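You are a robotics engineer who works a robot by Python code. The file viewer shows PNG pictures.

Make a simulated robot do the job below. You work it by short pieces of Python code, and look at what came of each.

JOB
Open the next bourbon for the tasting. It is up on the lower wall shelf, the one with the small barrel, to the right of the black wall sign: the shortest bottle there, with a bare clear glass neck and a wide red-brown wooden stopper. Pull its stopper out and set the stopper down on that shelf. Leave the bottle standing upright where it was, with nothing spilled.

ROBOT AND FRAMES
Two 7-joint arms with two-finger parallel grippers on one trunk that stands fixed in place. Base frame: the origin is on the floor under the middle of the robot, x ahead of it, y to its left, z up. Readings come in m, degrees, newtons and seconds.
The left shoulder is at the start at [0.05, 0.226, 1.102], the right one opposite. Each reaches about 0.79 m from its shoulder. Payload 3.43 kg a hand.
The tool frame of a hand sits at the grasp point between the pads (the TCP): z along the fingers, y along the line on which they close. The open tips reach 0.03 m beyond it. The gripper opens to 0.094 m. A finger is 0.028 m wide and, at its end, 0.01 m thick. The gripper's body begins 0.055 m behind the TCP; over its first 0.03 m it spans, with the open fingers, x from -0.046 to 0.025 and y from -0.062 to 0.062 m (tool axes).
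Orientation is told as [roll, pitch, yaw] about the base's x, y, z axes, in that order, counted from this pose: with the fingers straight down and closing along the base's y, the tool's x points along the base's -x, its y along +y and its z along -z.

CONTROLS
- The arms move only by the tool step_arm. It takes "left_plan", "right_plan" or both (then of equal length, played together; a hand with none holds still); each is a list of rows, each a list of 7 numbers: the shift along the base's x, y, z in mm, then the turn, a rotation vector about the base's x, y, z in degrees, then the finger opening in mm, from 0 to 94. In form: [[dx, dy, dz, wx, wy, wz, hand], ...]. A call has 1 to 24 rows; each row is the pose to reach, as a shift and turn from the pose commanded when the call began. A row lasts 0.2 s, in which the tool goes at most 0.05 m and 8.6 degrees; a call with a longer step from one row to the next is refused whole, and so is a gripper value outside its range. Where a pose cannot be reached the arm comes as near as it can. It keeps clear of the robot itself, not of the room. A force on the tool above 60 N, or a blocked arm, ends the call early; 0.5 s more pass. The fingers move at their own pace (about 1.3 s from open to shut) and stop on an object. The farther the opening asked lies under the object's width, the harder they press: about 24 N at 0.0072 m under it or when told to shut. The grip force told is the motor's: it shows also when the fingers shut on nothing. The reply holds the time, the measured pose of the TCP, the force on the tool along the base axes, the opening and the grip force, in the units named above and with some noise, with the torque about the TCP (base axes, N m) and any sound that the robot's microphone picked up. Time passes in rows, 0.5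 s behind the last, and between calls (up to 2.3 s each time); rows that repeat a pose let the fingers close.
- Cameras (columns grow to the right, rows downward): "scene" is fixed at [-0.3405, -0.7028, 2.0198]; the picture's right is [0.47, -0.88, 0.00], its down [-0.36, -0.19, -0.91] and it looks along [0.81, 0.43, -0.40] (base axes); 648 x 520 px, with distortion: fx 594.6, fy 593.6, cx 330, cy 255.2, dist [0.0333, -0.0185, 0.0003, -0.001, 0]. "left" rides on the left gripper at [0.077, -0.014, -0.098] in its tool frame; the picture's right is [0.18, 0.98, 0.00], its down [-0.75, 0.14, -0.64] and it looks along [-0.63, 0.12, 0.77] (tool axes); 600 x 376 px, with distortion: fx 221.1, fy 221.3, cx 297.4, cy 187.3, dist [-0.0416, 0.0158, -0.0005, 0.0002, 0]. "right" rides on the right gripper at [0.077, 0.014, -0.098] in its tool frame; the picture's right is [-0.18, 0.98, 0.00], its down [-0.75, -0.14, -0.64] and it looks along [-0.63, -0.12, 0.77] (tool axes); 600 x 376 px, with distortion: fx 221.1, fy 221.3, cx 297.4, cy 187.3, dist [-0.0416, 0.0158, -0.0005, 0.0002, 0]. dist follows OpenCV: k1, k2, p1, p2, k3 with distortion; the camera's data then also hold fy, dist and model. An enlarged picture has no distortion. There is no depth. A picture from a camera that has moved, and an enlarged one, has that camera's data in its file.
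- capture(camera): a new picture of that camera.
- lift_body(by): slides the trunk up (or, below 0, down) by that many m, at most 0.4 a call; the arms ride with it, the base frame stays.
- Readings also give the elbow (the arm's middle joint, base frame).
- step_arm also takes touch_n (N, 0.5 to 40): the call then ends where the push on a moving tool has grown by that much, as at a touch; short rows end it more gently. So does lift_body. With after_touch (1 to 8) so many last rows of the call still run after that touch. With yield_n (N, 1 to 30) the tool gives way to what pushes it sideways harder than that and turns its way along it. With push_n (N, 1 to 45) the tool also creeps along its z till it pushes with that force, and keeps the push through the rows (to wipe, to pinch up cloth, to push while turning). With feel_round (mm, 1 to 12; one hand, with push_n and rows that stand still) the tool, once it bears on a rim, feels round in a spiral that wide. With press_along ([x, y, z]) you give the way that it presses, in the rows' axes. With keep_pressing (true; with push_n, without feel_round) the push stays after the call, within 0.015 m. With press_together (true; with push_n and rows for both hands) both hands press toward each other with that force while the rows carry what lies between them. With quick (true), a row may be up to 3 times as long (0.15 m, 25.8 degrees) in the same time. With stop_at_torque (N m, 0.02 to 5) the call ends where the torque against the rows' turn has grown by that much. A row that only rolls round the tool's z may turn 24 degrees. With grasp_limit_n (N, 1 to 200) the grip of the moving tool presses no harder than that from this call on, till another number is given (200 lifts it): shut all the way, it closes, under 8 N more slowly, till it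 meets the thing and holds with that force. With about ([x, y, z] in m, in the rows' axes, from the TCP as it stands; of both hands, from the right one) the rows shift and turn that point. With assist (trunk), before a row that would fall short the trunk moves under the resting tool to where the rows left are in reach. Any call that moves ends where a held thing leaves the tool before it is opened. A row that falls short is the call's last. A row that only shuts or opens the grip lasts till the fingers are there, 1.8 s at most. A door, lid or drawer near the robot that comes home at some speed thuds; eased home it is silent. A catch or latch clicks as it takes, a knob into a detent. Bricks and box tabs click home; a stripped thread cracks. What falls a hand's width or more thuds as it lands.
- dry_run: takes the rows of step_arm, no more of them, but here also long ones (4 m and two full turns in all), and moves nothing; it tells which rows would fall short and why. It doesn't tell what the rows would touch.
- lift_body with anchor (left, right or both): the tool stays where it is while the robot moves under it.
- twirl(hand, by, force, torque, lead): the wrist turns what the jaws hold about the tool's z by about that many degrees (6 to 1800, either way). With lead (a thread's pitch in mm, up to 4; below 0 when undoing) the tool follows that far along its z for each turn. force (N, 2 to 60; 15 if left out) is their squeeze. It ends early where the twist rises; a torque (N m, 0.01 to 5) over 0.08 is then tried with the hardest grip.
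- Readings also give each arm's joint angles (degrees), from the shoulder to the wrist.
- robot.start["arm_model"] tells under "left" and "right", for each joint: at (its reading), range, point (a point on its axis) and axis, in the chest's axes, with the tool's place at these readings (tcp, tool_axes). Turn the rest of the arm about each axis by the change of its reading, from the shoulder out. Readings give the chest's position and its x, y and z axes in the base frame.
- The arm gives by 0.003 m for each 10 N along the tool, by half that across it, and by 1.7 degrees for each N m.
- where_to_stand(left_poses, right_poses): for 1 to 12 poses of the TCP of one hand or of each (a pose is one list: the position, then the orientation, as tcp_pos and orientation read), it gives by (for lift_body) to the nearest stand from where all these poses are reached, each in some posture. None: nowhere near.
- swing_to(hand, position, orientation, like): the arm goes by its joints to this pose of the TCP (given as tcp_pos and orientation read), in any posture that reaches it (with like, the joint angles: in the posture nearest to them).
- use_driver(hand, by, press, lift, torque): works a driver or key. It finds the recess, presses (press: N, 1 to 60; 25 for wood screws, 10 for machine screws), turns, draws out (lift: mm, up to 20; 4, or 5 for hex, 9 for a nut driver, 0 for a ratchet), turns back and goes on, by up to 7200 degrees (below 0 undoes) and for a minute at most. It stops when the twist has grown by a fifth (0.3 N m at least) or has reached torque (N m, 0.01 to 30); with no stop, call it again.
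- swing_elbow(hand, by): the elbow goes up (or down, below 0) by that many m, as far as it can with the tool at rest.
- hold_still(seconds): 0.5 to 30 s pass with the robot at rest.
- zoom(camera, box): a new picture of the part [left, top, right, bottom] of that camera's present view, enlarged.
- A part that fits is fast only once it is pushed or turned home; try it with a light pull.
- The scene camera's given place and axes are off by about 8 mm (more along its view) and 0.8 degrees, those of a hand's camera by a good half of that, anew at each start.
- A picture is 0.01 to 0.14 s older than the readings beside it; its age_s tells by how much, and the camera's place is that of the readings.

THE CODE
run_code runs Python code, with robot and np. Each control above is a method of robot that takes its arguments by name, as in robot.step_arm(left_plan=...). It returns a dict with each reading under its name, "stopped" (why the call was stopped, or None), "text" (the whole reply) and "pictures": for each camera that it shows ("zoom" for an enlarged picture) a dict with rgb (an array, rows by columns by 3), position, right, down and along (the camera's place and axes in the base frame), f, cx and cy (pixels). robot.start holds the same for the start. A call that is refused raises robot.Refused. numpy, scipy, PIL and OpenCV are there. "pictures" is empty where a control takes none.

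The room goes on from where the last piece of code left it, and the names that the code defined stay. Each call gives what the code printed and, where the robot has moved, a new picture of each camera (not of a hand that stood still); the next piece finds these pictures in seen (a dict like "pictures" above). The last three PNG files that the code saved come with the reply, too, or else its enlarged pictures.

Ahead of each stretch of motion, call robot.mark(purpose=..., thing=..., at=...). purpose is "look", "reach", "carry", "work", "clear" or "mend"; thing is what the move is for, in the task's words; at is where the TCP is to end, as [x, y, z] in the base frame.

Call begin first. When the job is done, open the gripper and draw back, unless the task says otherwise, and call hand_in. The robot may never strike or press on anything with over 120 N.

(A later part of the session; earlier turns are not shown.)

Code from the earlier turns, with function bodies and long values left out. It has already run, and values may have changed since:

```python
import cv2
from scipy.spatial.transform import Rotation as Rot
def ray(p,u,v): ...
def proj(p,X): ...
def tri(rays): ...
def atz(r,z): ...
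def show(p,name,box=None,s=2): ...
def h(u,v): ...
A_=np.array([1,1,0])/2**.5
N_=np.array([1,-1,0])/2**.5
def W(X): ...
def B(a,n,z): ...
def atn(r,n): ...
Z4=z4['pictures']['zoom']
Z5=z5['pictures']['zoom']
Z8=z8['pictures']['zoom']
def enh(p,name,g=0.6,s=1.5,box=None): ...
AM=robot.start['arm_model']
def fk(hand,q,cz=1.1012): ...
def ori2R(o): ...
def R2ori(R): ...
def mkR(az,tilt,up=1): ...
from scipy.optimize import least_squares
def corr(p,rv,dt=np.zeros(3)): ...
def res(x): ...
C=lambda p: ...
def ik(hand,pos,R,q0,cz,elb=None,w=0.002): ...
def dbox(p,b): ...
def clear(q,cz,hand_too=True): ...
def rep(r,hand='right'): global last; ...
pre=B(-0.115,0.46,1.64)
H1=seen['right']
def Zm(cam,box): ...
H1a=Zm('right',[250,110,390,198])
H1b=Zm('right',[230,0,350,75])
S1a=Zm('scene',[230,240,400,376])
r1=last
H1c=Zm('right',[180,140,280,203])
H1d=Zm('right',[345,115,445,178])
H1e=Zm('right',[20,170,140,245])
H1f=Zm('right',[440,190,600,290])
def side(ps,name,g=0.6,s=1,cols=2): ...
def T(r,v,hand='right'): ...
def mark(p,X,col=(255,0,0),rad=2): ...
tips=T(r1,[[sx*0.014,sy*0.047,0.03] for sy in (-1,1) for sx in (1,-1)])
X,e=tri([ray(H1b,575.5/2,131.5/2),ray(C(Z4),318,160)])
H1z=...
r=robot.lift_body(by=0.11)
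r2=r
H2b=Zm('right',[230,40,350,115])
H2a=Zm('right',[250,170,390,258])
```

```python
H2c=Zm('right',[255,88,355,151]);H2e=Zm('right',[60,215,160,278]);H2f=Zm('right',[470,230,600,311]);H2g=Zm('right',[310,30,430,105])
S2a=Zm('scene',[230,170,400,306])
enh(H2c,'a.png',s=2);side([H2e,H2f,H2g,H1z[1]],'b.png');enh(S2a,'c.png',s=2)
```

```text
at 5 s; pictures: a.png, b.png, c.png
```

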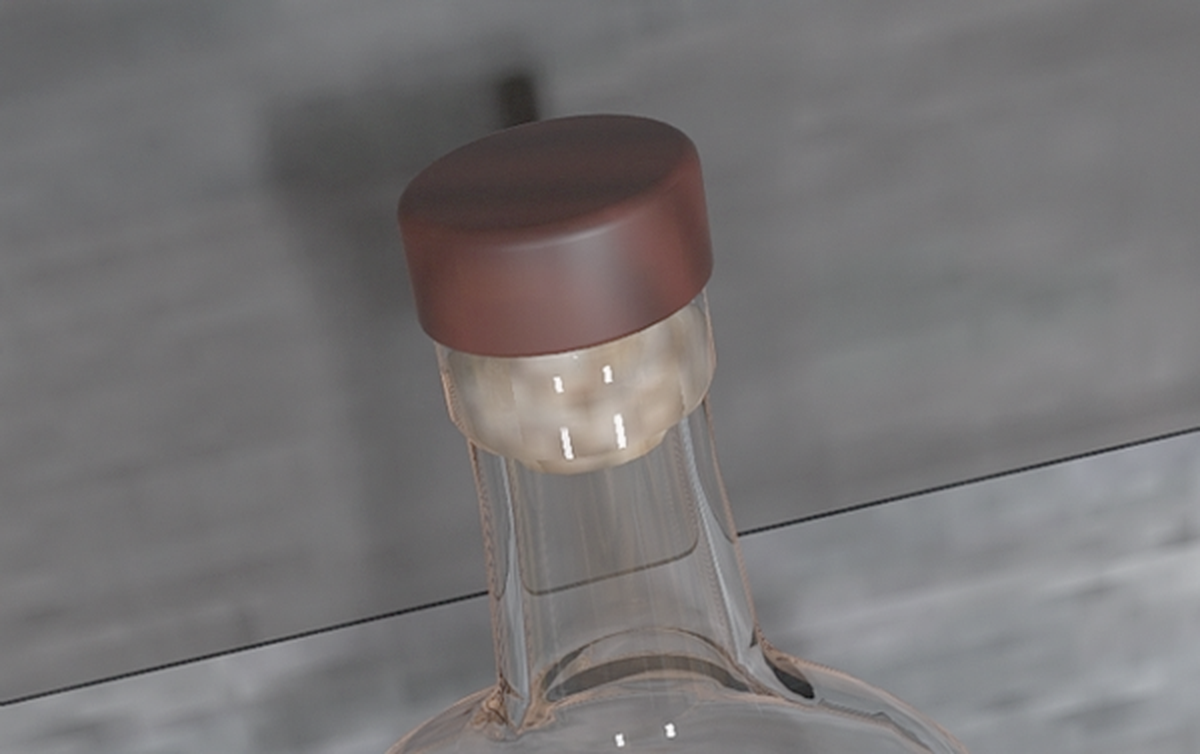

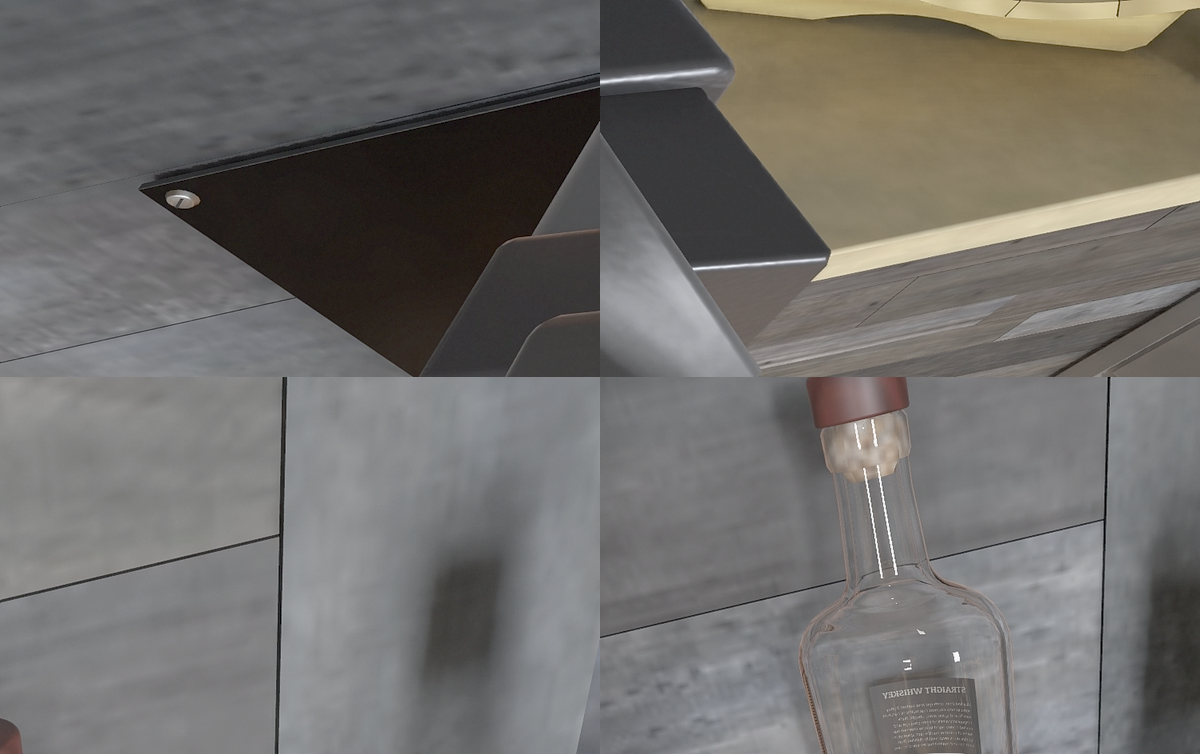

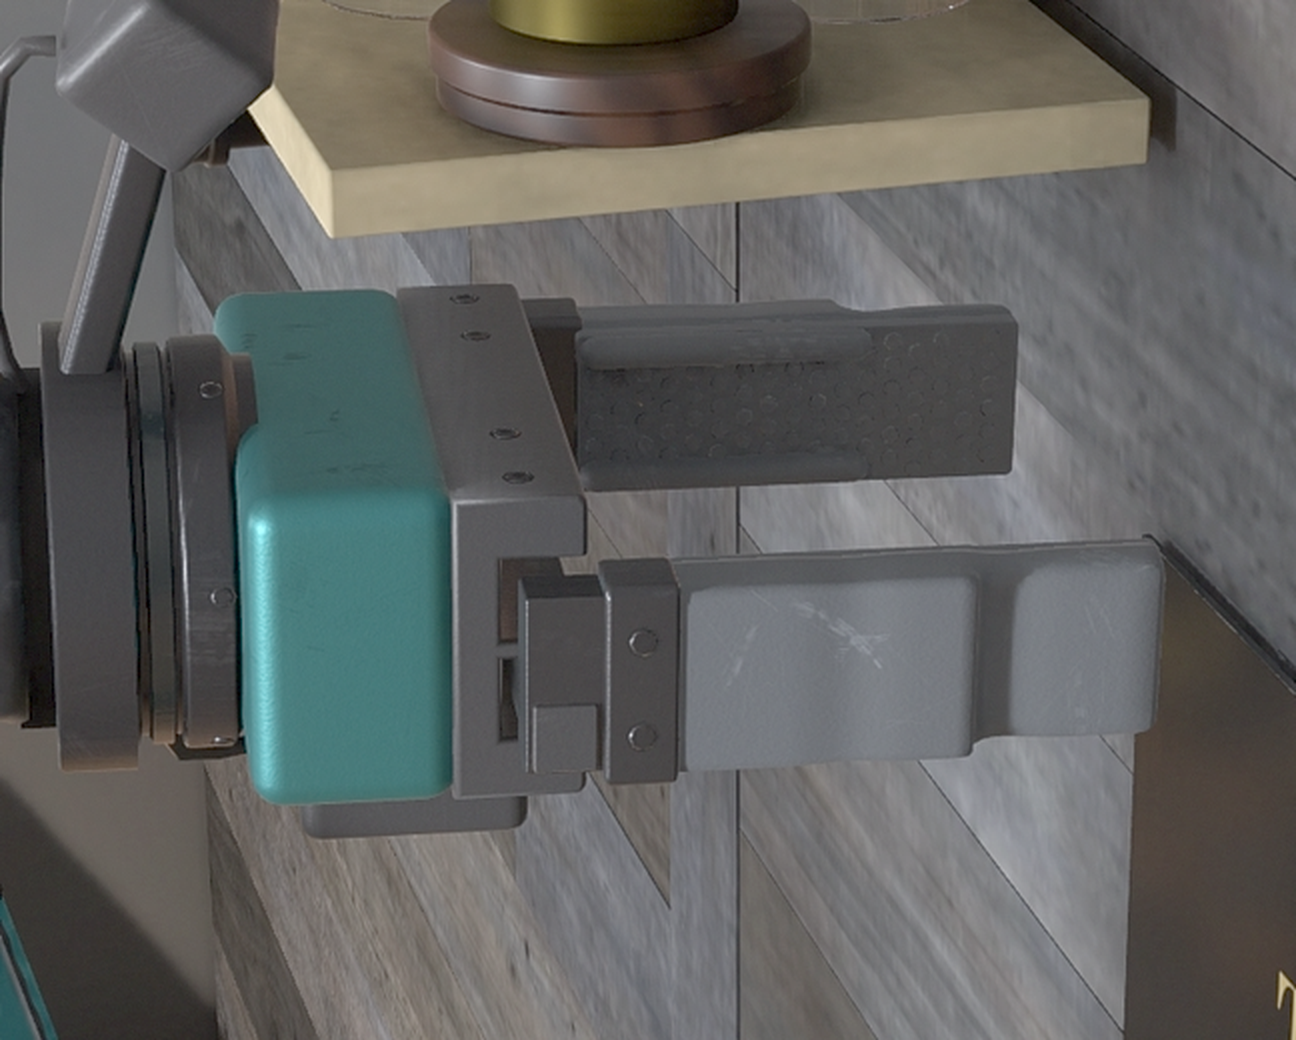

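```python
def hc(p,x):
    M=np.stack([p['right'],p['down'],p['along']],1)
    return corr(p,M@x[:3],M@x[3:6])
def d2(u,v,s=2): return ((u+.5)/s-.5,(v+.5)/s-.5)
# view ids: 's' scene, ints hand views
PT={'TL':[(1,H1e,(122,218)),(2,H2e,(181,201)),('s',S1a,d2(1150,43))],
'TR':[(1,H1a,d2(90,472)),(2,H2a,d2(209,322))],
'J1':[(1,H1a,d2(1003,207)),(2,H2a,d2(979,99))],
'capb':[(1,H1b,d2(575.5,131.5)),(2,H2c,d2(566,296)),('s',Z4,(318,160))],
'capt':[(2,H2c,d2(549,178)),('s',Z4,(321,110))],
'lab1':[(1,H1a,d2(738,224)),(2,H2a,d2(763,207)),('s',Z5,(305,244))],
'lab2':[(1,H1a,d2(748,363)),(2,H2a,d2(770,299)),('s',Z5,(295,342))]}
RD={0:robot.start,1:r1,2:r2}
TOOL=[(1,1,H1c,'Lt',(273,101)),(1,1,H1c,'Lb',(357,289)),(1,1,H1d,'Rt',(178,104)),(1,1,H1d,'Rb',(170,322)),
('s',1,S1a,'Lt',d2(999,362)),('s',1,S1a,'Lb',d2(994,496)),('s',1,S1a,'Rt',d2(1124,635)),('s',2,S2a,'Lt',d2(1018,320)),('s',2,S2a,'Lb',d2(1012,473)),('s',2,S2a,'Rt',d2(1152,540))]
for k,a,b,c in zip(['b0','b1','b2','b3'],[(315,587),(428,579),(741,551),(884,537)],[(476,362),(488,409),(517,535),(531,589)],[(464,298),(475,336),(505,433),(517,476)]):
    TOOL+=[(1,1,H1,k,d2(*a)),('s',1,S1a,k,d2(*b)),('s',2,S2a,k,d2(*c))]
EDGE=[('end',1,H1a,d2(470,553)),('end',1,H1a,d2(520,750)),('end',2,H2a,d2(543,435)),('end',2,H2a,d2(606,698)),('end','s',Z8,d2(498,212,1.5)),('end','s',Z8,d2(971,125,1.5)),
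('fr','s',Z8,d2(498,212,1.5)),('fr','s',Z8,d2(790,778,1.5)),('fr',1,H1f,(222,222)),('fr',1,H1f,(599,148)),('fr',2,H2f,(231,251)),('fr',2,H2f,(599,175))]
def BA(verbose=True):
    names=list(PT);views=sorted(RD);nv=len(views)
    def cam(x,v,p):
        if v=='s': return corr(p,x[:3],x[3:6])
        return hc(p,x[6:12]+x[22+6*views.index(v):28+6*views.index(v)])
    def f(x):
        r=[x[:3]/0.009,x[3:6]/0.007,x[6:9]/0.006,x[9:12]/0.004]
        tz,hw,bx,bz,y1,y2=x[12:18];zs,ae,nf,yaw=x[18:22]
        r.append([(tz-0.03)/0.003,(hw-0.014)/0.001,yaw/0.02])
        for i in range(nv): r+= [x[22+6*i:25+6*i]/0.0015,x[25+6*i:28+6*i]/0.0004]
        o=22+6*nv
        for i,k in enumerate(names):
            for v,p,uv in PT[k]: r.append((proj(cam(x,v,p),x[o+3*i:o+3*i+3])[0]-uv)/p['f']/(0.0007 if v=='s' else 0.002))
        for v,j,p,k,uv in TOOL:
            w=RD[j]['right_grip_width']/2
            tp={'Lt':[hw,-w,tz],'Lb':[-hw,-w,tz],'Rt':[hw,w,tz],'Rb':[-hw,w,tz],'b0':[bx,-y1,bz],'b1':[bx,-y2,bz],'b2':[bx,y2,bz],'b3':[bx,y1,bz]}[k]
            r.append((proj(cam(x,v,p),T(RD[j],tp))[0]-uv)/p['f']/(0.001 if v=='s' else 0.004))
        Ay=A_*np.cos(yaw)+N_*np.sin(yaw);Ny=N_*np.cos(yaw)-A_*np.sin(yaw)
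        for k,v,p,uv in EDGE:
            X=atz(ray(cam(x,v,p),*uv),zs)-B(ae,nf,zs)
            r.append([(X@Ay if k=='end' else X@Ny)/0.001])
        return np.concatenate([np.ravel(a) for a in r])
    x0=np.concatenate([np.zeros(12),[0.03,0.014,0.025,-0.065,0.045,0.025],[1.52,-0.12,0.46,0],np.zeros(6*nv)]+[tri([ray(p,*uv) for v,p,uv in PT[k]])[0] for k in names])
    s=least_squares(f,x0,loss='soft_l1',x_scale=0.01);x=s.x
    sd=np.sqrt(np.diag(np.linalg.inv(s.jac.T@s.jac)))
    o=22+6*nv;out={k:x[o+3*i:o+3*i+3] for i,k in enumerate(names)}
    if verbose:
        print('rms',np.sqrt(np.mean(s.fun**2)),np.abs(s.fun).max())
        print('scene',np.degrees(x[:3]).round(2),x[3:6].round(4),'hand',np.degrees(x[6:9]).round(2),x[9:12].round(4),'tool',x[12:18].round(4),'shelf',x[18:22].round(4),sd[18:22].round(4))
        for i,k in enumerate(names): print(k,W(out[k]).round(4),sd[o+3*i:o+3*i+3].round(4))
    return x,out
xb,PW=BA()
CS=lambda p:corr(p,xb[:3],xb[3:6]); CH=lambda p:hc(p,xb[6:12])
nb=W(PW['capb'])[1]
for nm,q in [('capL',(420,166)),('capR',(731,97)),('corkbL',(530,345)),('corkbR',(680,315)),('lipL',(436,195)),('lipR',(725,125)),('neckL',(500,500)),('neckR',(760,440))]:
    o,d=ray(CH(H1b),*d2(*q));zt=ori2R(r1['right_orientation'])[:,2]
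    print(nm,W(o+d*((PW['capb']-o)@zt)/(d@zt)).round(4))
print([W(atz(ray(CH(H2a),*d2(*q)),xb[18])).round(4) for q in [(398,365),(470,415),(600,436),(730,410),(800,360)]])
```

```text
rms 0.6369716628350627 2.9347794210662643
scene [-0.48  0.27  0.24] [-0.0106 -0.0002  0.0048] hand [ 0.67  0.27 -0.38] [-0.0018 -0.0029  0.0032] tool [ 0.0286  0.0135  0.0237 -0.0652  0.0383  0.021 ] shelf [ 1.5202e+00 -1.2500e-01  4.6010e-01  5.0000e-04] [0.0011 0.0012 0.003  0.005 ]
TL [0.3346 0.6834 1.5245] [0.0083 0.0034 0.004 ]
TR [-0.055   0.6886  1.5208] [0.0047 0.0038 0.0039]
J1 [-0.2454  0.6986  1.5284] [0.003  0.0055 0.0037]
capb [-0.1398  0.6534  1.7154] [0.0021 0.0024 0.0009]
capt [-0.1393  0.6529  1.7279] [0.002  0.0024 0.0008]
lab1 [-0.1751  0.6258  1.5782] [0.002  0.0024 0.001 ]
lab2 [-0.1753  0.6264  1.5524] [0.002  0.0024 0.001 ]
capL [-0.1254  0.6552  1.7151]
capR [-0.1585  0.6511  1.7147]
corkbL [-0.1333  0.6539  1.6978]
corkbR [-0.15    0.6518  1.6975]
lipL [-0.1264  0.655   1.7124]
lipR [-0.1575  0.6512  1.7126]
neckL [-0.1267  0.6545  1.6841]
neckR [-0.1568  0.6507  1.6845]
[array([-0.0953,  0.6628,  1.5202]), array([-0.109 ,  0.6434,  1.5202]), array([-0.1353,  0.6298,  1.5202]), array([-0.1634,  0.6292,  1.5202]), array([-0.1814,  0.6387,  1.5202])]
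at 5 s; pictures: none, as the robot has not moved
```

```python
cmdP=pre+np.array([0,0,0.11]);cmdR=mkR(-52,1);cmdW=94
def rows_to(P,R,w,n,ease=True):
    rv=np.degrees(Rot.from_matrix(R@cmdR.T).as_rotvec());out=[]
    for i in range(1,n+1):
        s=i/n
        if ease: s=0.5*s+0.5*s*s*(3-2*s)
        out.append([float(v) for v in list((P-cmdP)*1000*s)+list(rv*s)+[cmdW+(w-cmdW)*i/n]])
    return out
def go(P,R,w,n,**kw):
    global cmdP,cmdR,cmdW
    r=robot.step_arm(right_plan=rows_to(P,R,w,n),**kw)
    cmdP,cmdR,cmdW=np.array(P),R,w;rep(r);return r
cap=PW['capb'].copy()
Rg=mkR(-52,1);G=cap-0.015*Rg[:,2];G[2]=1.7305
print(W(G),robot.dry_run(right_plan=rows_to(G,Rg,60,8)+rows_to(G+[0,0,0.02],Rg,60,1))['text'])
mid=G-0.06*Rg[:,2]
robot.mark(purpose='reach',thing='wooden stopper of the bourbon bottle',at=list(map(float,G)))
r3=go(mid,Rg,64,6)
H3=r3['pictures']['right']
```

```text
[-0.13799734  0.63852617  1.7305    ] every row is in reach
t 7.0 stopped None | tcpW [-0.1313  0.5798  1.7302] az -52.2 tilt 1.1 roll 0.1
  F [0.0, -0.9, -0.5] M [-0.01, 0.0, 0.04] w 0.0644 g 0.1
  q [160.3, 37.4, -81.6, 49.9, -149.9, 92.8, 17.6] elbW [-0.185  0.373  1.452] chest [-0.0012, -0.0008, 1.2127] (np.float64(0.022), 'shelf')
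Traceback (most recent call last):
  File "code17", line 20, in <module>
    H3=r3['pictures']['right']
       ~~~~~~~~~~~~~~^^^^^^^^^
KeyError: 'right'
at 7 s; pictures: scene, right
```

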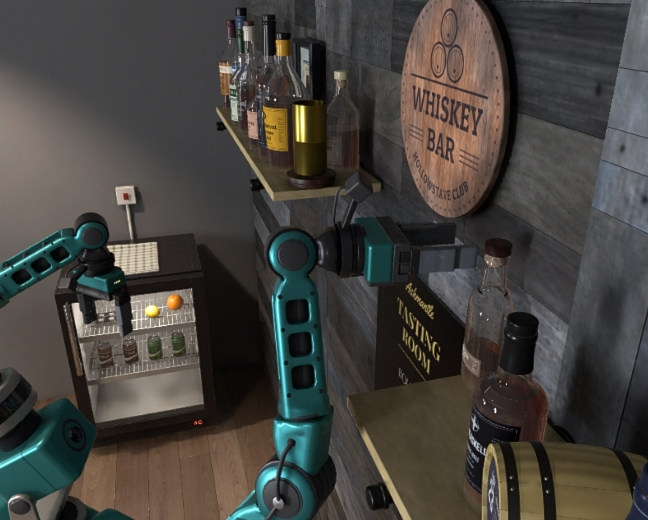

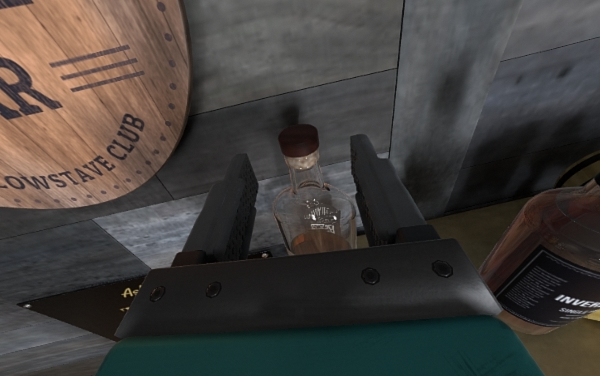

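```python
H3=seen['right'];H3c=Zm('right',[230,110,380,204]);S3a=Zm('scene',[410,205,530,301]);S3b=Zm('scene',[240,380,410,516])
enh(H3c,'a.png',s=2);enh(S3a,'b.png',s=2);enh(S3b,'c.png',s=1.5)
print(proj(CH(H3c),[PW['capb'],PW['capt']])*2)
q=np.array(r3['right_joint angles']);cz=r3['chest position'][2]
print(W(fk('right',q,cz)[0]),W(fk('right',q,cz)[2][3]))
for s in np.linspace(0,1,5)[1:]:
    q,ep,er,P=ik('right',mid+(G-mid)*s,Rg,q,cz);print(q.round(0),W(P[3]).round(3),W(P[4]).round(3),clear(q,cz,False))
```

```text
[[566.77607785 316.77307399]
 [542.62471672 216.09706656]]
[-0.13070112  0.57978075  1.73189737] [-0.18508202  0.37271102  1.45222288]
[ 160.   37.  -82.   48. -150.   90.   17.] [-0.183  0.375  1.451] [-0.168  0.396  1.544] (np.float64(0.016), 'shelf')
[ 159.   37.  -82.   45. -150.   87.   16.] [-0.179  0.376  1.451] [-0.166  0.401  1.543] (np.float64(0.011), 'shelf')
[ 158.   36.  -82.   41. -150.   84.   16.] [-0.175  0.376  1.452] [-0.163  0.406  1.543] (np.float64(0.006), 'shelf')
[ 158.   35.  -82.   36. -150.   81.   14.] [-0.169  0.375  1.454] [-0.16   0.41   1.543] (np.float64(0.002), 'shelf')
at 7 s; pictures: a.png, b.png, c.png
```

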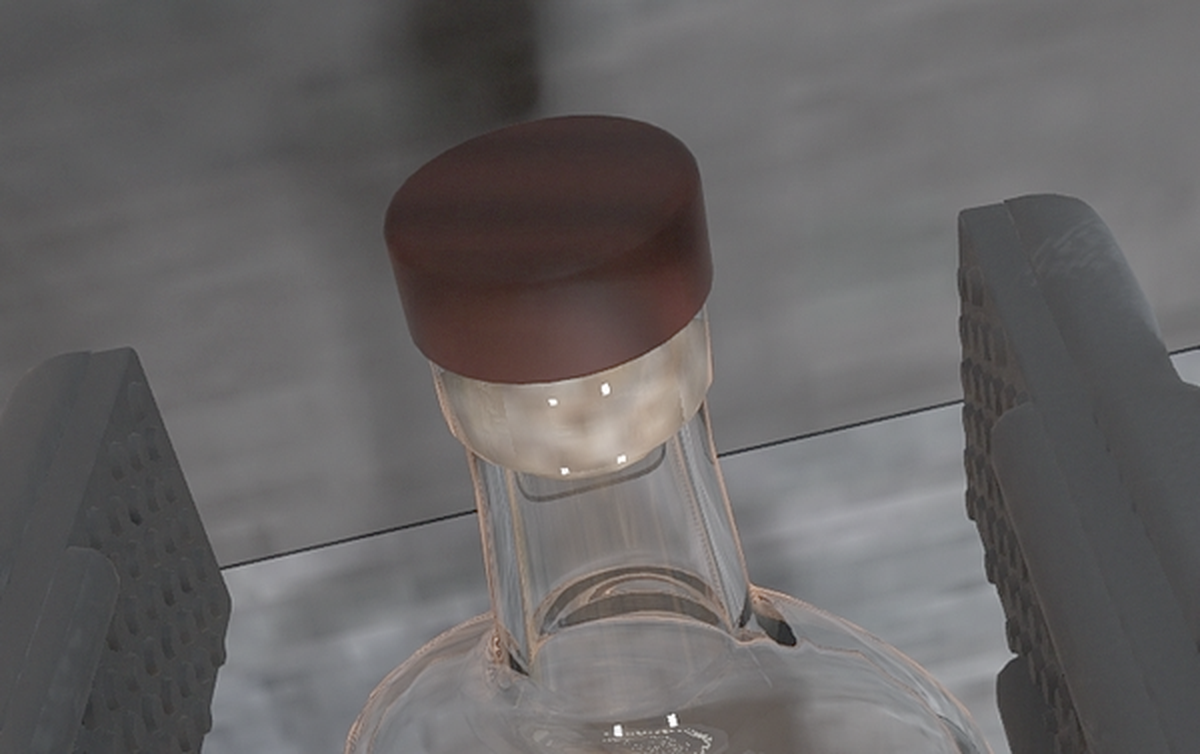

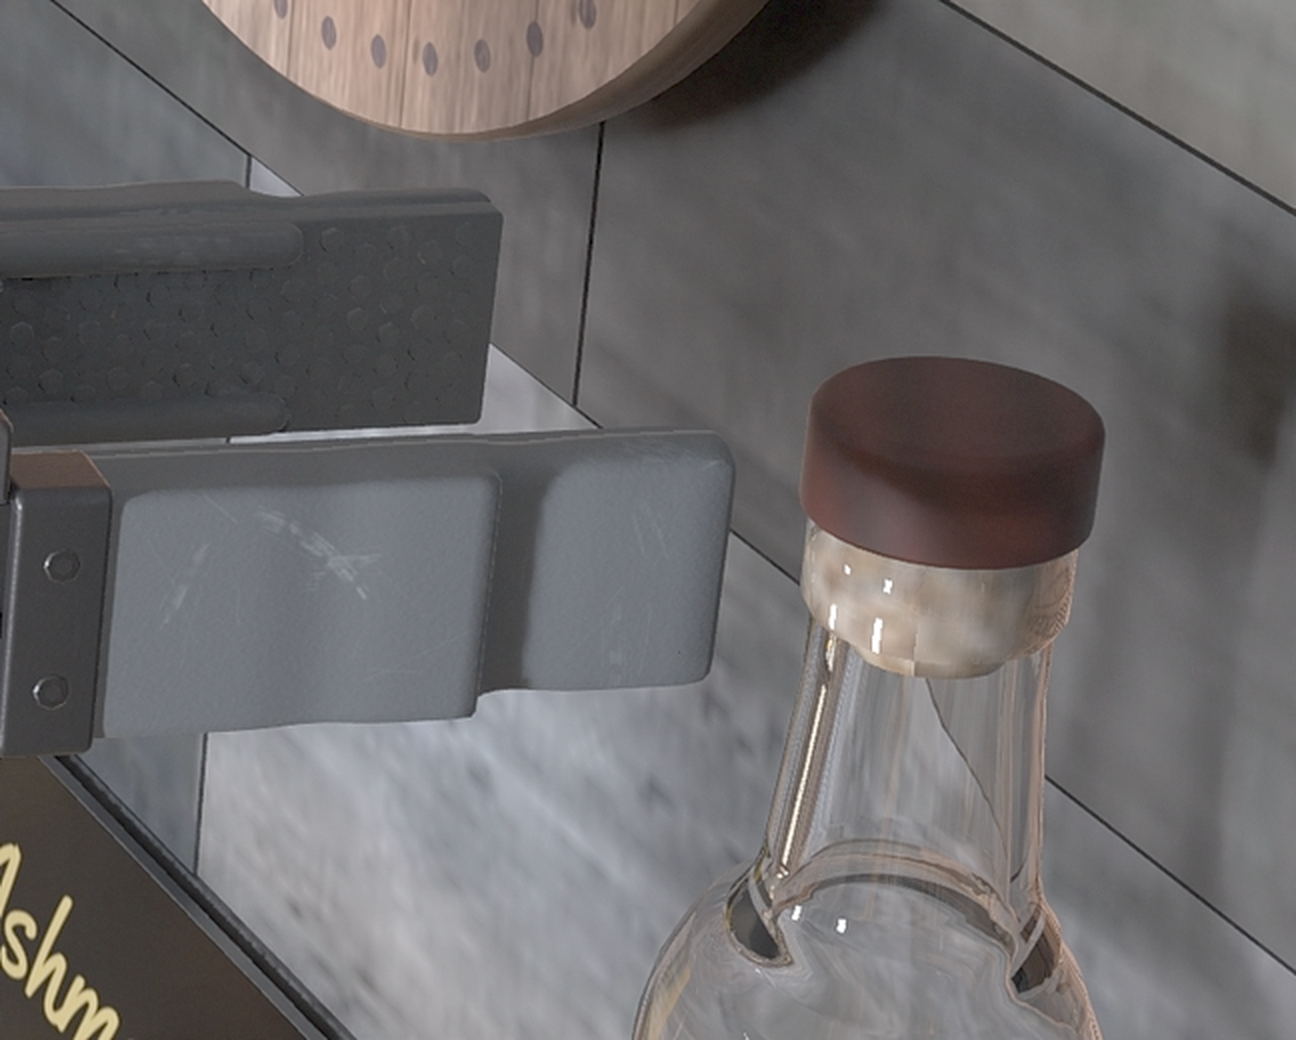

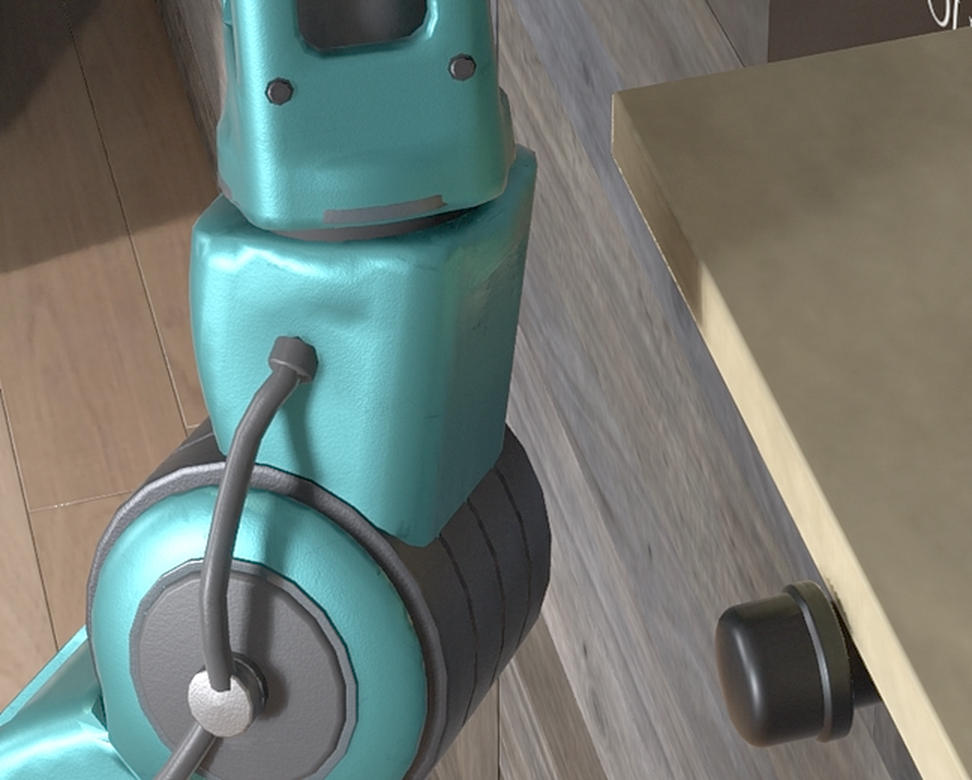

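```python
RD[3]=r3
PT['capb'].append((3,H3c,d2(563,304)));PT['capt'].append((3,H3c,d2(543,203)))
TOOL+=[(3,3,H3c,'Lt',d2(133,347)),(3,3,H3c,'Lb',d2(232,598)),(3,3,H3c,'Rt',d2(959,211)),('s',3,S3a,'Lt',d2(502,211)),('s',3,S3a,'Lb',d2(481,422)),('s',3,S3a,'Rt',d2(713,426))]
xb,PW=BA()
q0=np.array(r3['right_joint angles'])
for e in [B(-0.2,0.35,1.46),B(-0.21,0.34,1.46),B(-0.22,0.32,1.47)]:
    q,ep,er,P=ik('right',mid,Rg,q0,cz,e,w=1e-4);print(q.round(0),W(P[3]).round(3),W(P[4]).round(3),clear(q,cz,False))
    for s in np.linspace(0,1,5)[1:]: q,ep,er,P=ik('right',mid+(G-mid)*s,Rg,q,cz)
    print('   ->',q.round(0),W(P[3]).round(3),W(P[4]).round(3),clear(q,cz,False))
```

```text
rms 0.7055868276264219 3.088660530169354
scene [-0.43  0.37  0.21] [-0.0102 -0.0003  0.0056] hand [ 0.55  0.28 -0.42] [-0.002  -0.0026  0.0037] tool [ 0.0285  0.0135  0.0237 -0.0651  0.0381  0.0209] shelf [ 1.5195e+00 -1.2480e-01  4.6020e-01  6.0000e-04] [0.001  0.0011 0.0031 0.0047]
TL [0.3358 0.6838 1.5229] [0.0081 0.0033 0.004 ]
TR [-0.0548  0.6884  1.5201] [0.0047 0.0038 0.0039]
J1 [-0.2451  0.6984  1.5278] [0.0029 0.0055 0.0037]
capb [-0.1391  0.654   1.7146] [0.0019 0.0024 0.0007]
capt [-0.1389  0.6534  1.7271] [0.0019 0.0023 0.0006]
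lab1 [-0.1749  0.626   1.5774] [0.0019 0.0024 0.0008]
lab2 [-0.1751  0.6265  1.5516] [0.002  0.0024 0.0009]
[ 168.   38. -100.   50. -136.   89.   23.] [-0.205  0.354  1.459] [-0.184  0.374  1.551] (np.float64(0.035), 'pipe')
   -> [ 163.   35. -100.   36. -136.   78.   19.] [-0.182  0.362  1.461] [-0.171  0.398  1.549] (np.float64(0.015), 'shelf')
[ 170.   37. -104.   50. -133.   88.   24.] [-0.209  0.349  1.461] [-0.187  0.37   1.552] (np.float64(0.037), 'pipe')
   -> [ 165.   35. -104.   36. -133.   77.   19.] [-0.184  0.358  1.463] [-0.173  0.395  1.551] (np.float64(0.018), 'shelf')
[ 170.   37. -104.   50. -133.   88.   24.] [-0.209  0.349  1.461] [-0.187  0.37   1.552] (np.float64(0.037), 'pipe')
   -> [ 165.   35. -104.   36. -133.   77.   19.] [-0.184  0.358  1.463] [-0.173  0.395  1.551] (np.float64(0.018), 'shelf')
at 7 s; pictures: none, as the robot has not moved
```

```python
r=robot.swing_elbow(hand='right',by=0.009);rep(r);print(r['text'][-300:])
cap=(PW['capb']+PW['capt'])/2
q0=np.array(r['right_joint angles']);cz=r['chest position'][2]
for az in [-52,-56,-60,-64]:
    Rg=mkR(az,1);G=cap-0.016*Rg[:,2];G[2]=1.730;q=q0
    for s in np.linspace(0,1,5)[1:]: q,ep,er,P=ik('right',mid+(G-mid)*s,mkR(-52+(az+52)*s,1),q,cz)
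    print(az,'->',q.round(0),W(P[3]).round(3),W(P[4]).round(3),clear(q,cz,False))
```

```text
t 7.8 stopped None | tcpW [-0.1309  0.5796  1.73  ] az -52.2 tilt 1.0 roll 0.1
  F [0.0, -0.3, -0.2] M [0.01, 0.01, 0.03] w 0.0644 g 0.1
  q [165.2, 37.6, -93.0, 50.1, -141.5, 90.6, 20.9] elbW [-0.199  0.359  1.456] chest [-0.001, -0.0007, 1.2127] (np.float64(0.032), 'shelf')
idth: 0.0644
right_grasp_force: 0.1
right_joint angles: [165.2, 37.6, -93.0, 50.1, -141.5, 90.6, 20.9]
right_elbow: [0.1128, -0.3946, 1.4559]
trunk travel left (down, up): [-0.239, 0.028]
chest position: [-0.001, -0.0007, 1.2127]
chest axes: [[1.0, 0.0, -0.0001], [0.0, 1.0, 0.0], [0.0001, 0.0, 1.0]]
-52 -> [ 161.   36.  -93.   37. -141.   80.   17.] [-0.178  0.368  1.457] [-0.167  0.403  1.546] (np.float64(0.009), 'shelf')
-56 -> [ 161.   34.  -95.   36. -144.   80.   20.] [-0.17   0.366  1.46 ] [-0.158  0.403  1.548] (np.float64(0.011), 'shelf')
-60 -> [ 160.   32.  -97.   34. -146.   81.   22.] [-0.161  0.364  1.463] [-0.147  0.402  1.55 ] (np.float64(0.012), 'shelf')
-64 -> [ 159.   30.  -98.   32. -149.   81.   23.] [-0.149  0.362  1.466] [-0.135  0.401  1.553] (np.float64(0.013), 'shelf')
at 8 s; pictures: scene
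```

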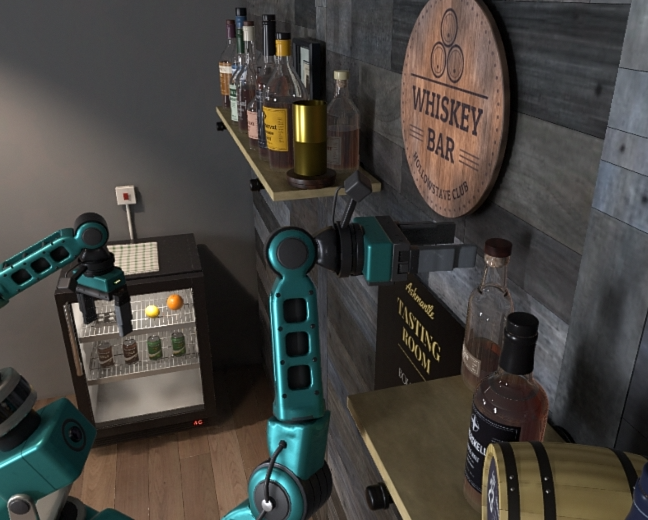

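```python
r4=last
S4b=Zm('scene',[240,380,410,516])
P=fk('right',r4['right_joint angles'],cz)[2]
enh(mark(CS(S4b),[P[3],P[4]]),'a.png',s=1.5)
def link(q,cz,k):
    m=AM['right'];R=np.eye(3);t=np.zeros(3)
    for i in range(k):
        p=np.array(m['point'][i]);ax=np.array(m['axis'][i]);ax=ax/np.linalg.norm(ax)
        Ri=Rot.from_rotvec(ax*np.radians(q[i]-m['at'][i])).as_matrix();t=R@(p-Ri@p)+t;R=R@Ri
    return R,t+[0,0,cz]
def l4(q,cz):
    R,t=link(q,cz,4);m=AM['right'];z=R@np.array(m['axis'][4]);y=R@np.array(m['axis'][3]);return np.stack([np.cross(y,z),y,z],1),R@np.array(m['point'][4])+t
for rr in (r3,r4):
    R,t=l4(rr['right_joint angles'],cz);print(W(R[:,0]).round(2),W(R[:,1]).round(2),W(R[:,2]).round(2),W(t).round(3))
R,t=l4(r3['right_joint angles'],cz)
for uv in [(536,155),(420,262),(195,228),(500,455)]:
  o,d=ray(CS(S3b),*d2(*uv,1.5))
  for hh in [-0.005,0.0,0.005]:
    X=o+d*((t+hh*R[:,2]-o)@R[:,2])/(d@R[:,2]);print(uv,hh,(R.T@(X-t)).round(4),W(X).round(3))
```

```text
[ 0.57 -0.8  -0.18] [-0.76 -0.6   0.25] [0.31 0.01 0.95] [-0.168  0.39   1.545]
[ 0.67 -0.71 -0.22] [-0.65 -0.71  0.29] [0.36 0.05 0.93] [-0.178  0.38   1.549]
(536, 155) -0.005 [-0.0273 -0.0289 -0.005 ] [-0.163  0.429  1.538]
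(536, 155) 0.0 [-0.0321 -0.0171 -0.    ] [-0.173  0.425  1.547]
(536, 155) 0.005 [-0.0369 -0.0053  0.005 ] [-0.183  0.422  1.555]
(420, 262) -0.005 [-0.0237  0.0301 -0.005 ] [-0.206  0.391  1.552]
(420, 262) 0.0 [-0.0286  0.0409 -0.    ] [-0.215  0.388  1.561]
(420, 262) 0.005 [-0.0335  0.0517  0.005 ] [-0.225  0.386  1.569]
(195, 228) -0.005 [ 0.0315  0.0229 -0.005 ] [-0.169  0.351  1.541]
(195, 228) 0.0 [ 0.0257  0.0338 -0.    ] [-0.179  0.349  1.549]
(195, 228) 0.005 [0.0198 0.0447 0.005 ] [-0.189  0.347  1.558]
(500, 455) -0.005 [-0.0711  0.1066 -0.005 ] [-0.291  0.383  1.58 ]
(500, 455) 0.0 [-0.0751  0.1161  0.    ] [-0.299  0.38   1.587]
(500, 455) 0.005 [-0.0792  0.1255  0.005 ] [-0.307  0.378  1.595]
at 8 s; pictures: a.png
```

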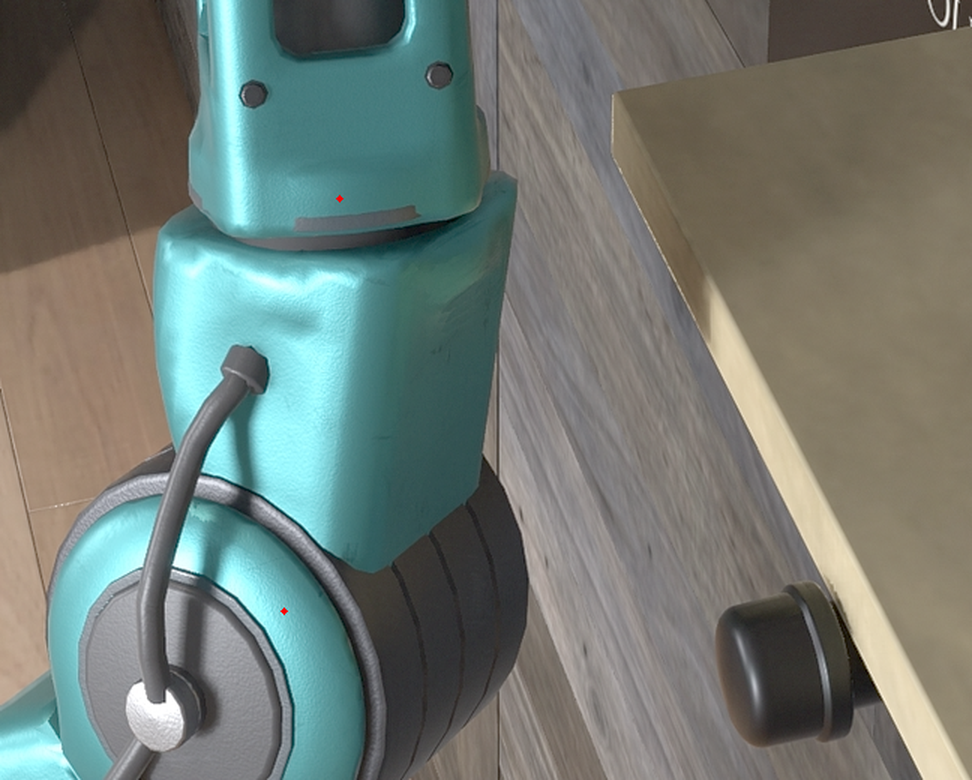

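```python
Rg=mkR(-52,1);G=cap-0.016*Rg[:,2];G[2]=1.730
robot.mark(purpose='reach',thing='wooden stopper of the bourbon bottle',at=list(map(float,G)))
r5=go(G,Rg,46,5)
H5c=Zm('right',[230,130,380,224]);S5a=Zm('scene',[440,200,548,287]);S5b=Zm('scene',[240,380,410,516])
enh(H5c,'a.png',s=2);enh(S5a,'b.png',s=2);enh(S5b,'c.png',s=1)
```

```text
t 9.1 stopped None | tcpW [-0.1353  0.6384  1.7307] az -52.0 tilt 1.3 roll 0.1
  F [-0.2, -0.2, 0.2] M [0.0, -0.01, 0.0] w 0.0462 g 0.1
  q [161.1, 34.6, -92.7, 35.4, -141.4, 79.5, 16.7] elbW [-0.172  0.37   1.458] chest [-0.001, -0.0007, 1.2127] (np.float64(0.011), 'shelf')
at 9 s; pictures: scene, right, a.png, b.png, c.png
```

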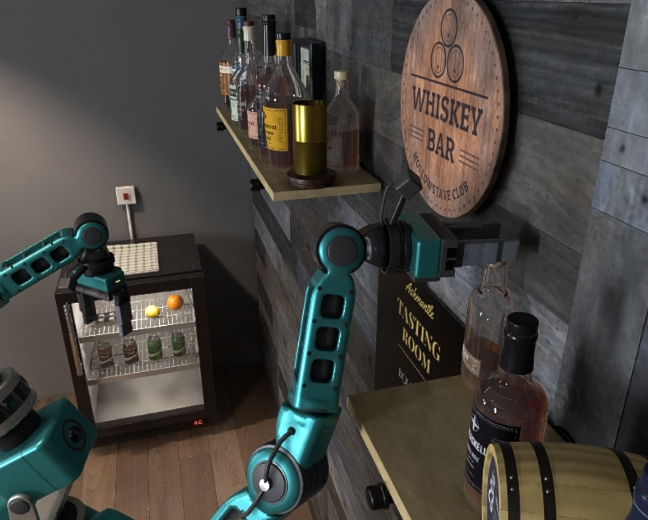

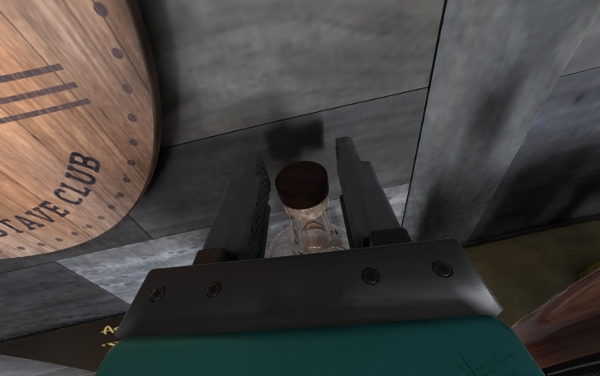

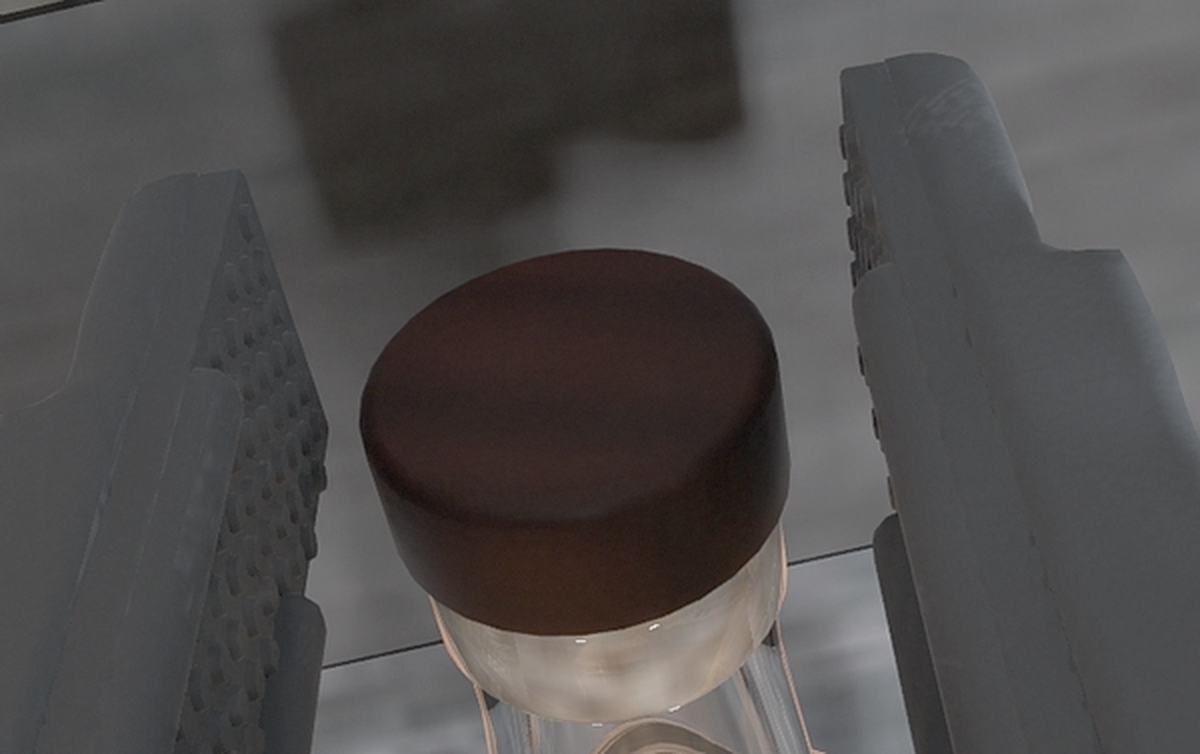

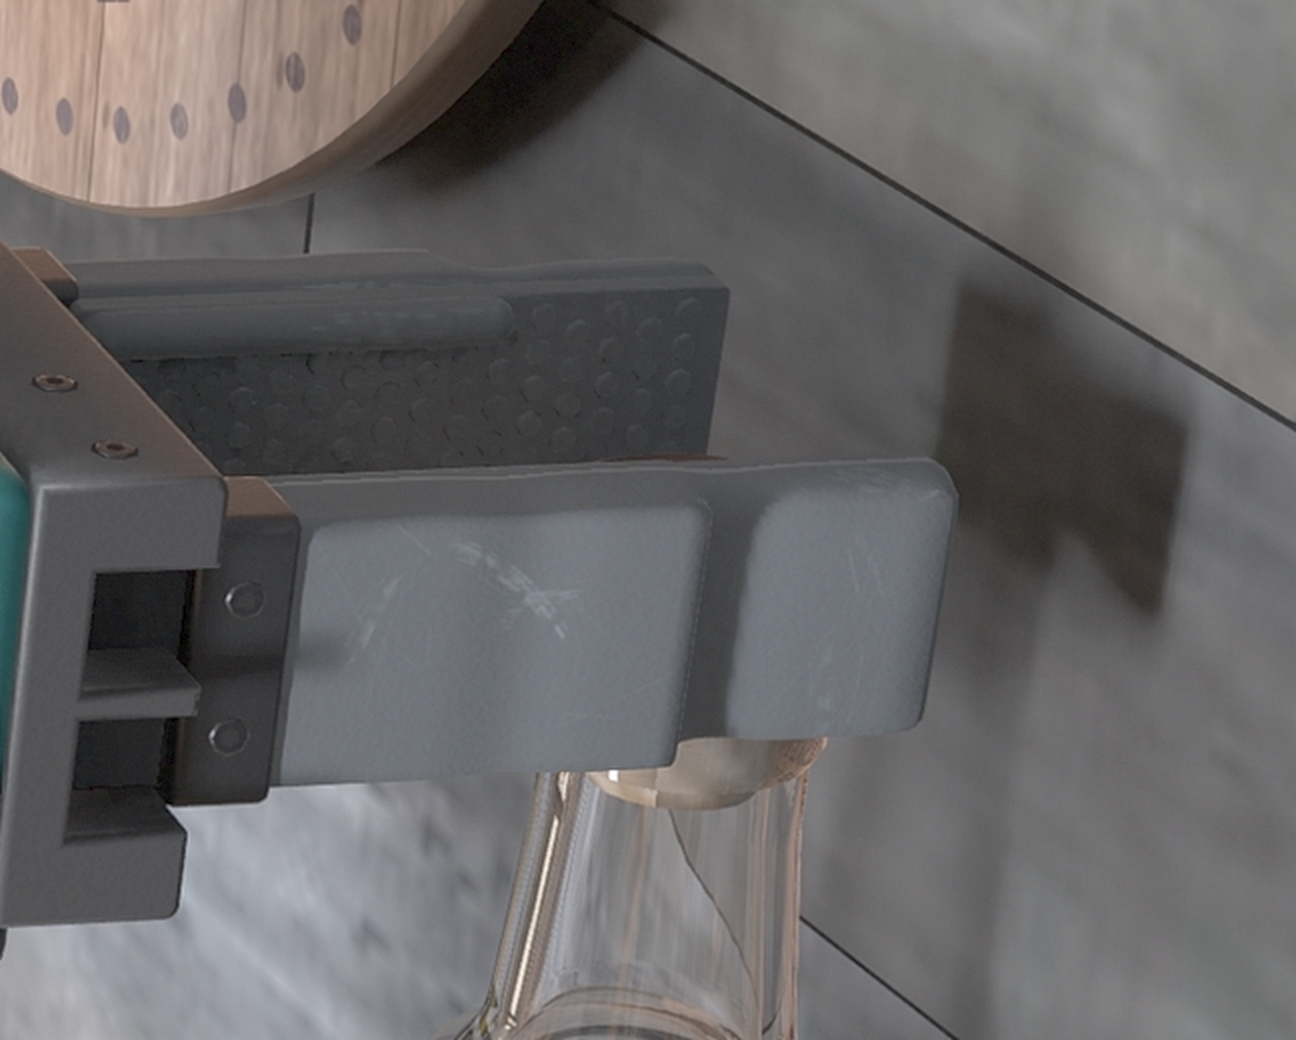

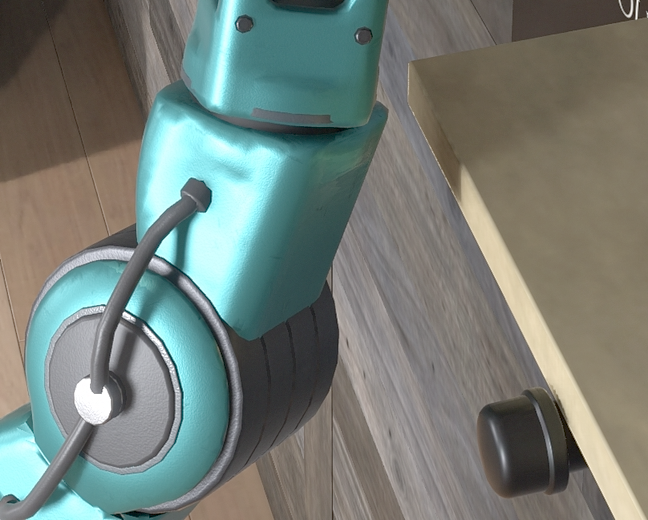

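```python
RD[5]=r5
PT['capt'].append((5,H5c,d2(569,389)))
TOOL+=[(5,5,H5c,'Lt',d2(240,170)),(5,5,H5c,'Lb',d2(328,428)),(5,5,H5c,'Rt',d2(841,69)),('s',5,S5a,'Lt',d2(729,288)),('s',5,S5a,'Rt',d2(937,458))]
xb,PW=BA()
R5=ori2R(r5['right_orientation'])
for k in ['capt','capb']: print(k,'tool',(R5.T@(PW[k]-np.array(r5['right_tcp_pos']))).round(4))
def circ(c,r,n=48): return np.array([c+r*np.array([np.cos(t),np.sin(t),0]) for t in np.linspace(0,2*np.pi,n,endpoint=False)])
w=r5['right_grip_width']/2
pts=np.vstack([circ(PW['capt'],0.0166),circ(PW['capb'],0.0166),T(r5,[[sx*0.0135,sy*w,zz] for sx in(1,-1) for sy in (1,-1) for zz in np.linspace(-0.01,0.0285,8)])])
enh(mark(CH(H5c),pts,rad=1),'a.png',s=2)
```

```text
rms 0.78801547987966 3.8482537538955848
scene [-0.45  0.37  0.29] [-0.0097 -0.0008  0.0056] hand [ 0.52  0.15 -0.51] [-0.0021 -0.0029  0.0037] tool [ 0.0283  0.0135  0.0237 -0.0651  0.0381  0.0209] shelf [ 1.5195e+00 -1.2470e-01  4.6020e-01 -1.1000e-03] [0.001  0.0011 0.0032 0.0046]
TL [0.3367 0.6833 1.5227] [0.0081 0.0033 0.0039]
TR [-0.0543  0.6883  1.5199] [0.0047 0.0038 0.0039]
J1 [-0.2446  0.6989  1.5275] [0.0029 0.0055 0.0036]
capb [-0.1385  0.654   1.7145] [0.0019 0.0024 0.0006]
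capt [-0.138   0.6535  1.727 ] [0.0019 0.0024 0.0006]
lab1 [-0.1744  0.626   1.5774] [0.002  0.0025 0.0008]
lab2 [-0.1747  0.6266  1.5516] [0.002  0.0025 0.0009]
capt tool [-0.0034  0.0008  0.0154]
capb tool [-0.0158  0.0012  0.0163]
at 9 s; pictures: a.png
```

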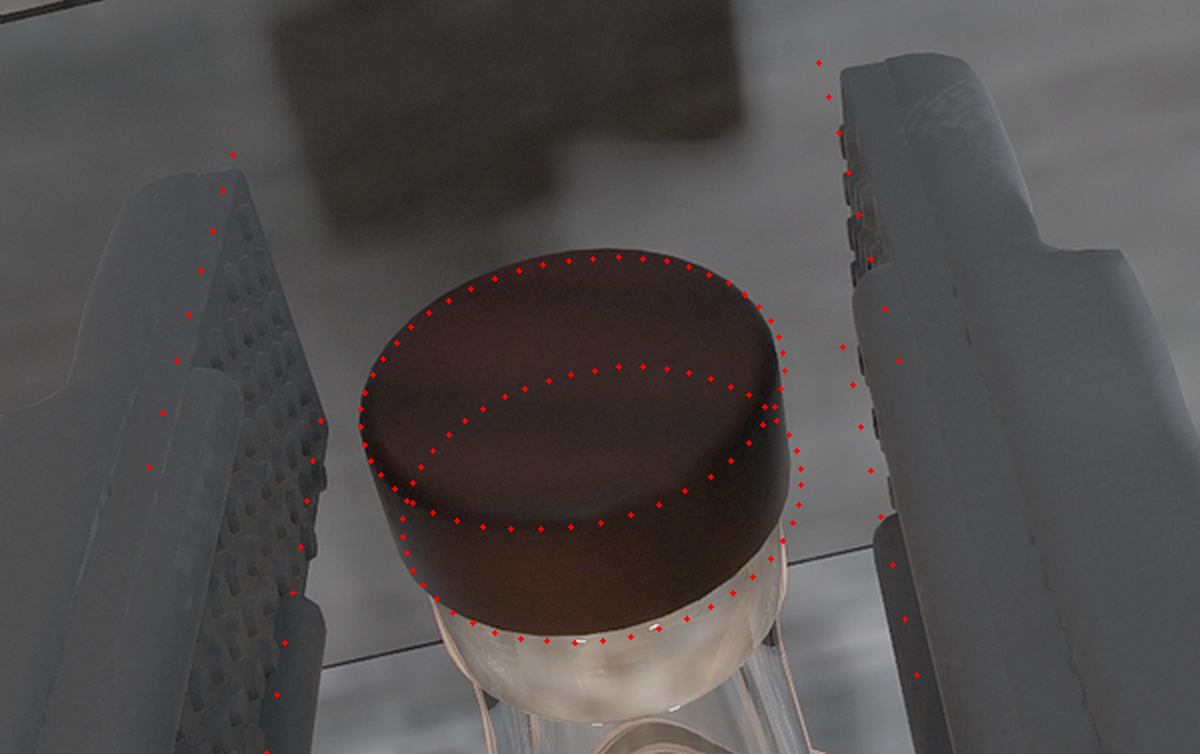

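```python
robot.mark(purpose='work',thing='wooden stopper: grip and pull it out',at=list(map(float,G+[0,0,0.03])))
r=robot.step_arm(right_plan=[[0,0,0,0,0,0,0]]*3,grasp_limit_n=24);rep(r);cmdW=0;r6=r
H6c=Zm('right',[230,130,380,224]);S6a=Zm('scene',[440,200,548,287]);S6b=Zm('scene',[430,320,538,407])
def shift(a,b,box):
    x0,y0,x1,y1=box
    g=lambda p:cv2.cvtColor(np.asarray(p['rgb']).astype(np.uint8),cv2.COLOR_RGB2GRAY)
    m=cv2.matchTemplate(g(b),g(a)[y0:y1,x0:x1],cv2.TM_CCOEFF_NORMED);_,v,_,l=cv2.minMaxLoc(m);return l[0]-x0,l[1]-y0,round(v,2)
LB=(235,235,310,345)
print('label shift px (4.3 px/mm)',shift(Z5,S6b,LB))
if 0.027<r['right_grip_width']<0.036 and np.linalg.norm(r['right_contact_force'])<4:
    r=robot.step_arm(right_plan=[[0,0,z,0,0,0,0] for z in (1,2,3,4,4,4)]);rep(r);r7=r;cmdP=cmdP+[0,0,0.004]
    print(r['text'][-400:])
    H7c=Zm('right',[230,130,380,224]);S7a=Zm('scene',[440,200,548,287]);S7b=Zm('scene',[430,320,538,407])
    print('label shift px',shift(Z5,S7b,LB))
    side([H6c,H7c],'a.png');side([S6a,S7a,S6b,S7b],'b.png')
```

```text
t 10.2 stopped None | tcpW [-0.1349  0.6384  1.7306] az -52.0 tilt 1.2 roll 0.2
  F [0.6, 0.3, -0.9] M [-0.01, 0.08, 0.07] w 0.0322 g 23.8
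  q [161.1, 34.6, -92.7, 35.5, -141.4, 79.5, 16.7] elbW [-0.172  0.37   1.458] chest [-0.001, -0.0006, 1.2127] (np.float64(0.011), 'shelf')
label shift px (4.3 px/mm) (0, 0, 1.0)
t 11.5 stopped None | tcpW [-0.137   0.6396  1.7332] az -52.1 tilt 1.2 roll 0.1
  F [0.1, 1.0, -6.6] M [0.05, 0.08, 0.03] w 0.0322 g 24.2
  q [161.2, 33.6, -92.6, 33.4, -141.3, 78.6, 16.0] elbW [-0.171  0.363  1.461] chest [0.0008, -0.0006, 1.2113] (np.float64(0.014), 'shelf')
5, 0.08, 0.03]
right_grip_width: 0.0322
right_grasp_force: 24.2
right_joint angles: [161.2, 33.6, -92.6, 33.4, -141.3, 78.6, 16.0]
right_elbow: [0.1358, -0.3772, 1.4606]
right joints allow a turn about the tool's z of: [160.0, -190.0]
trunk travel left (down, up): [-0.239, 0.028]
chest position: [0.0008, -0.0006, 1.2113]
chest axes: [[1.0, 0.0, -0.0004], [0.0, 1.0, 0.0005], [0.0004, -0.0005, 1.0]]
label shift px (9, -7, 0.96)
at 12 s; pictures: scene, right, a.png, b.png
```

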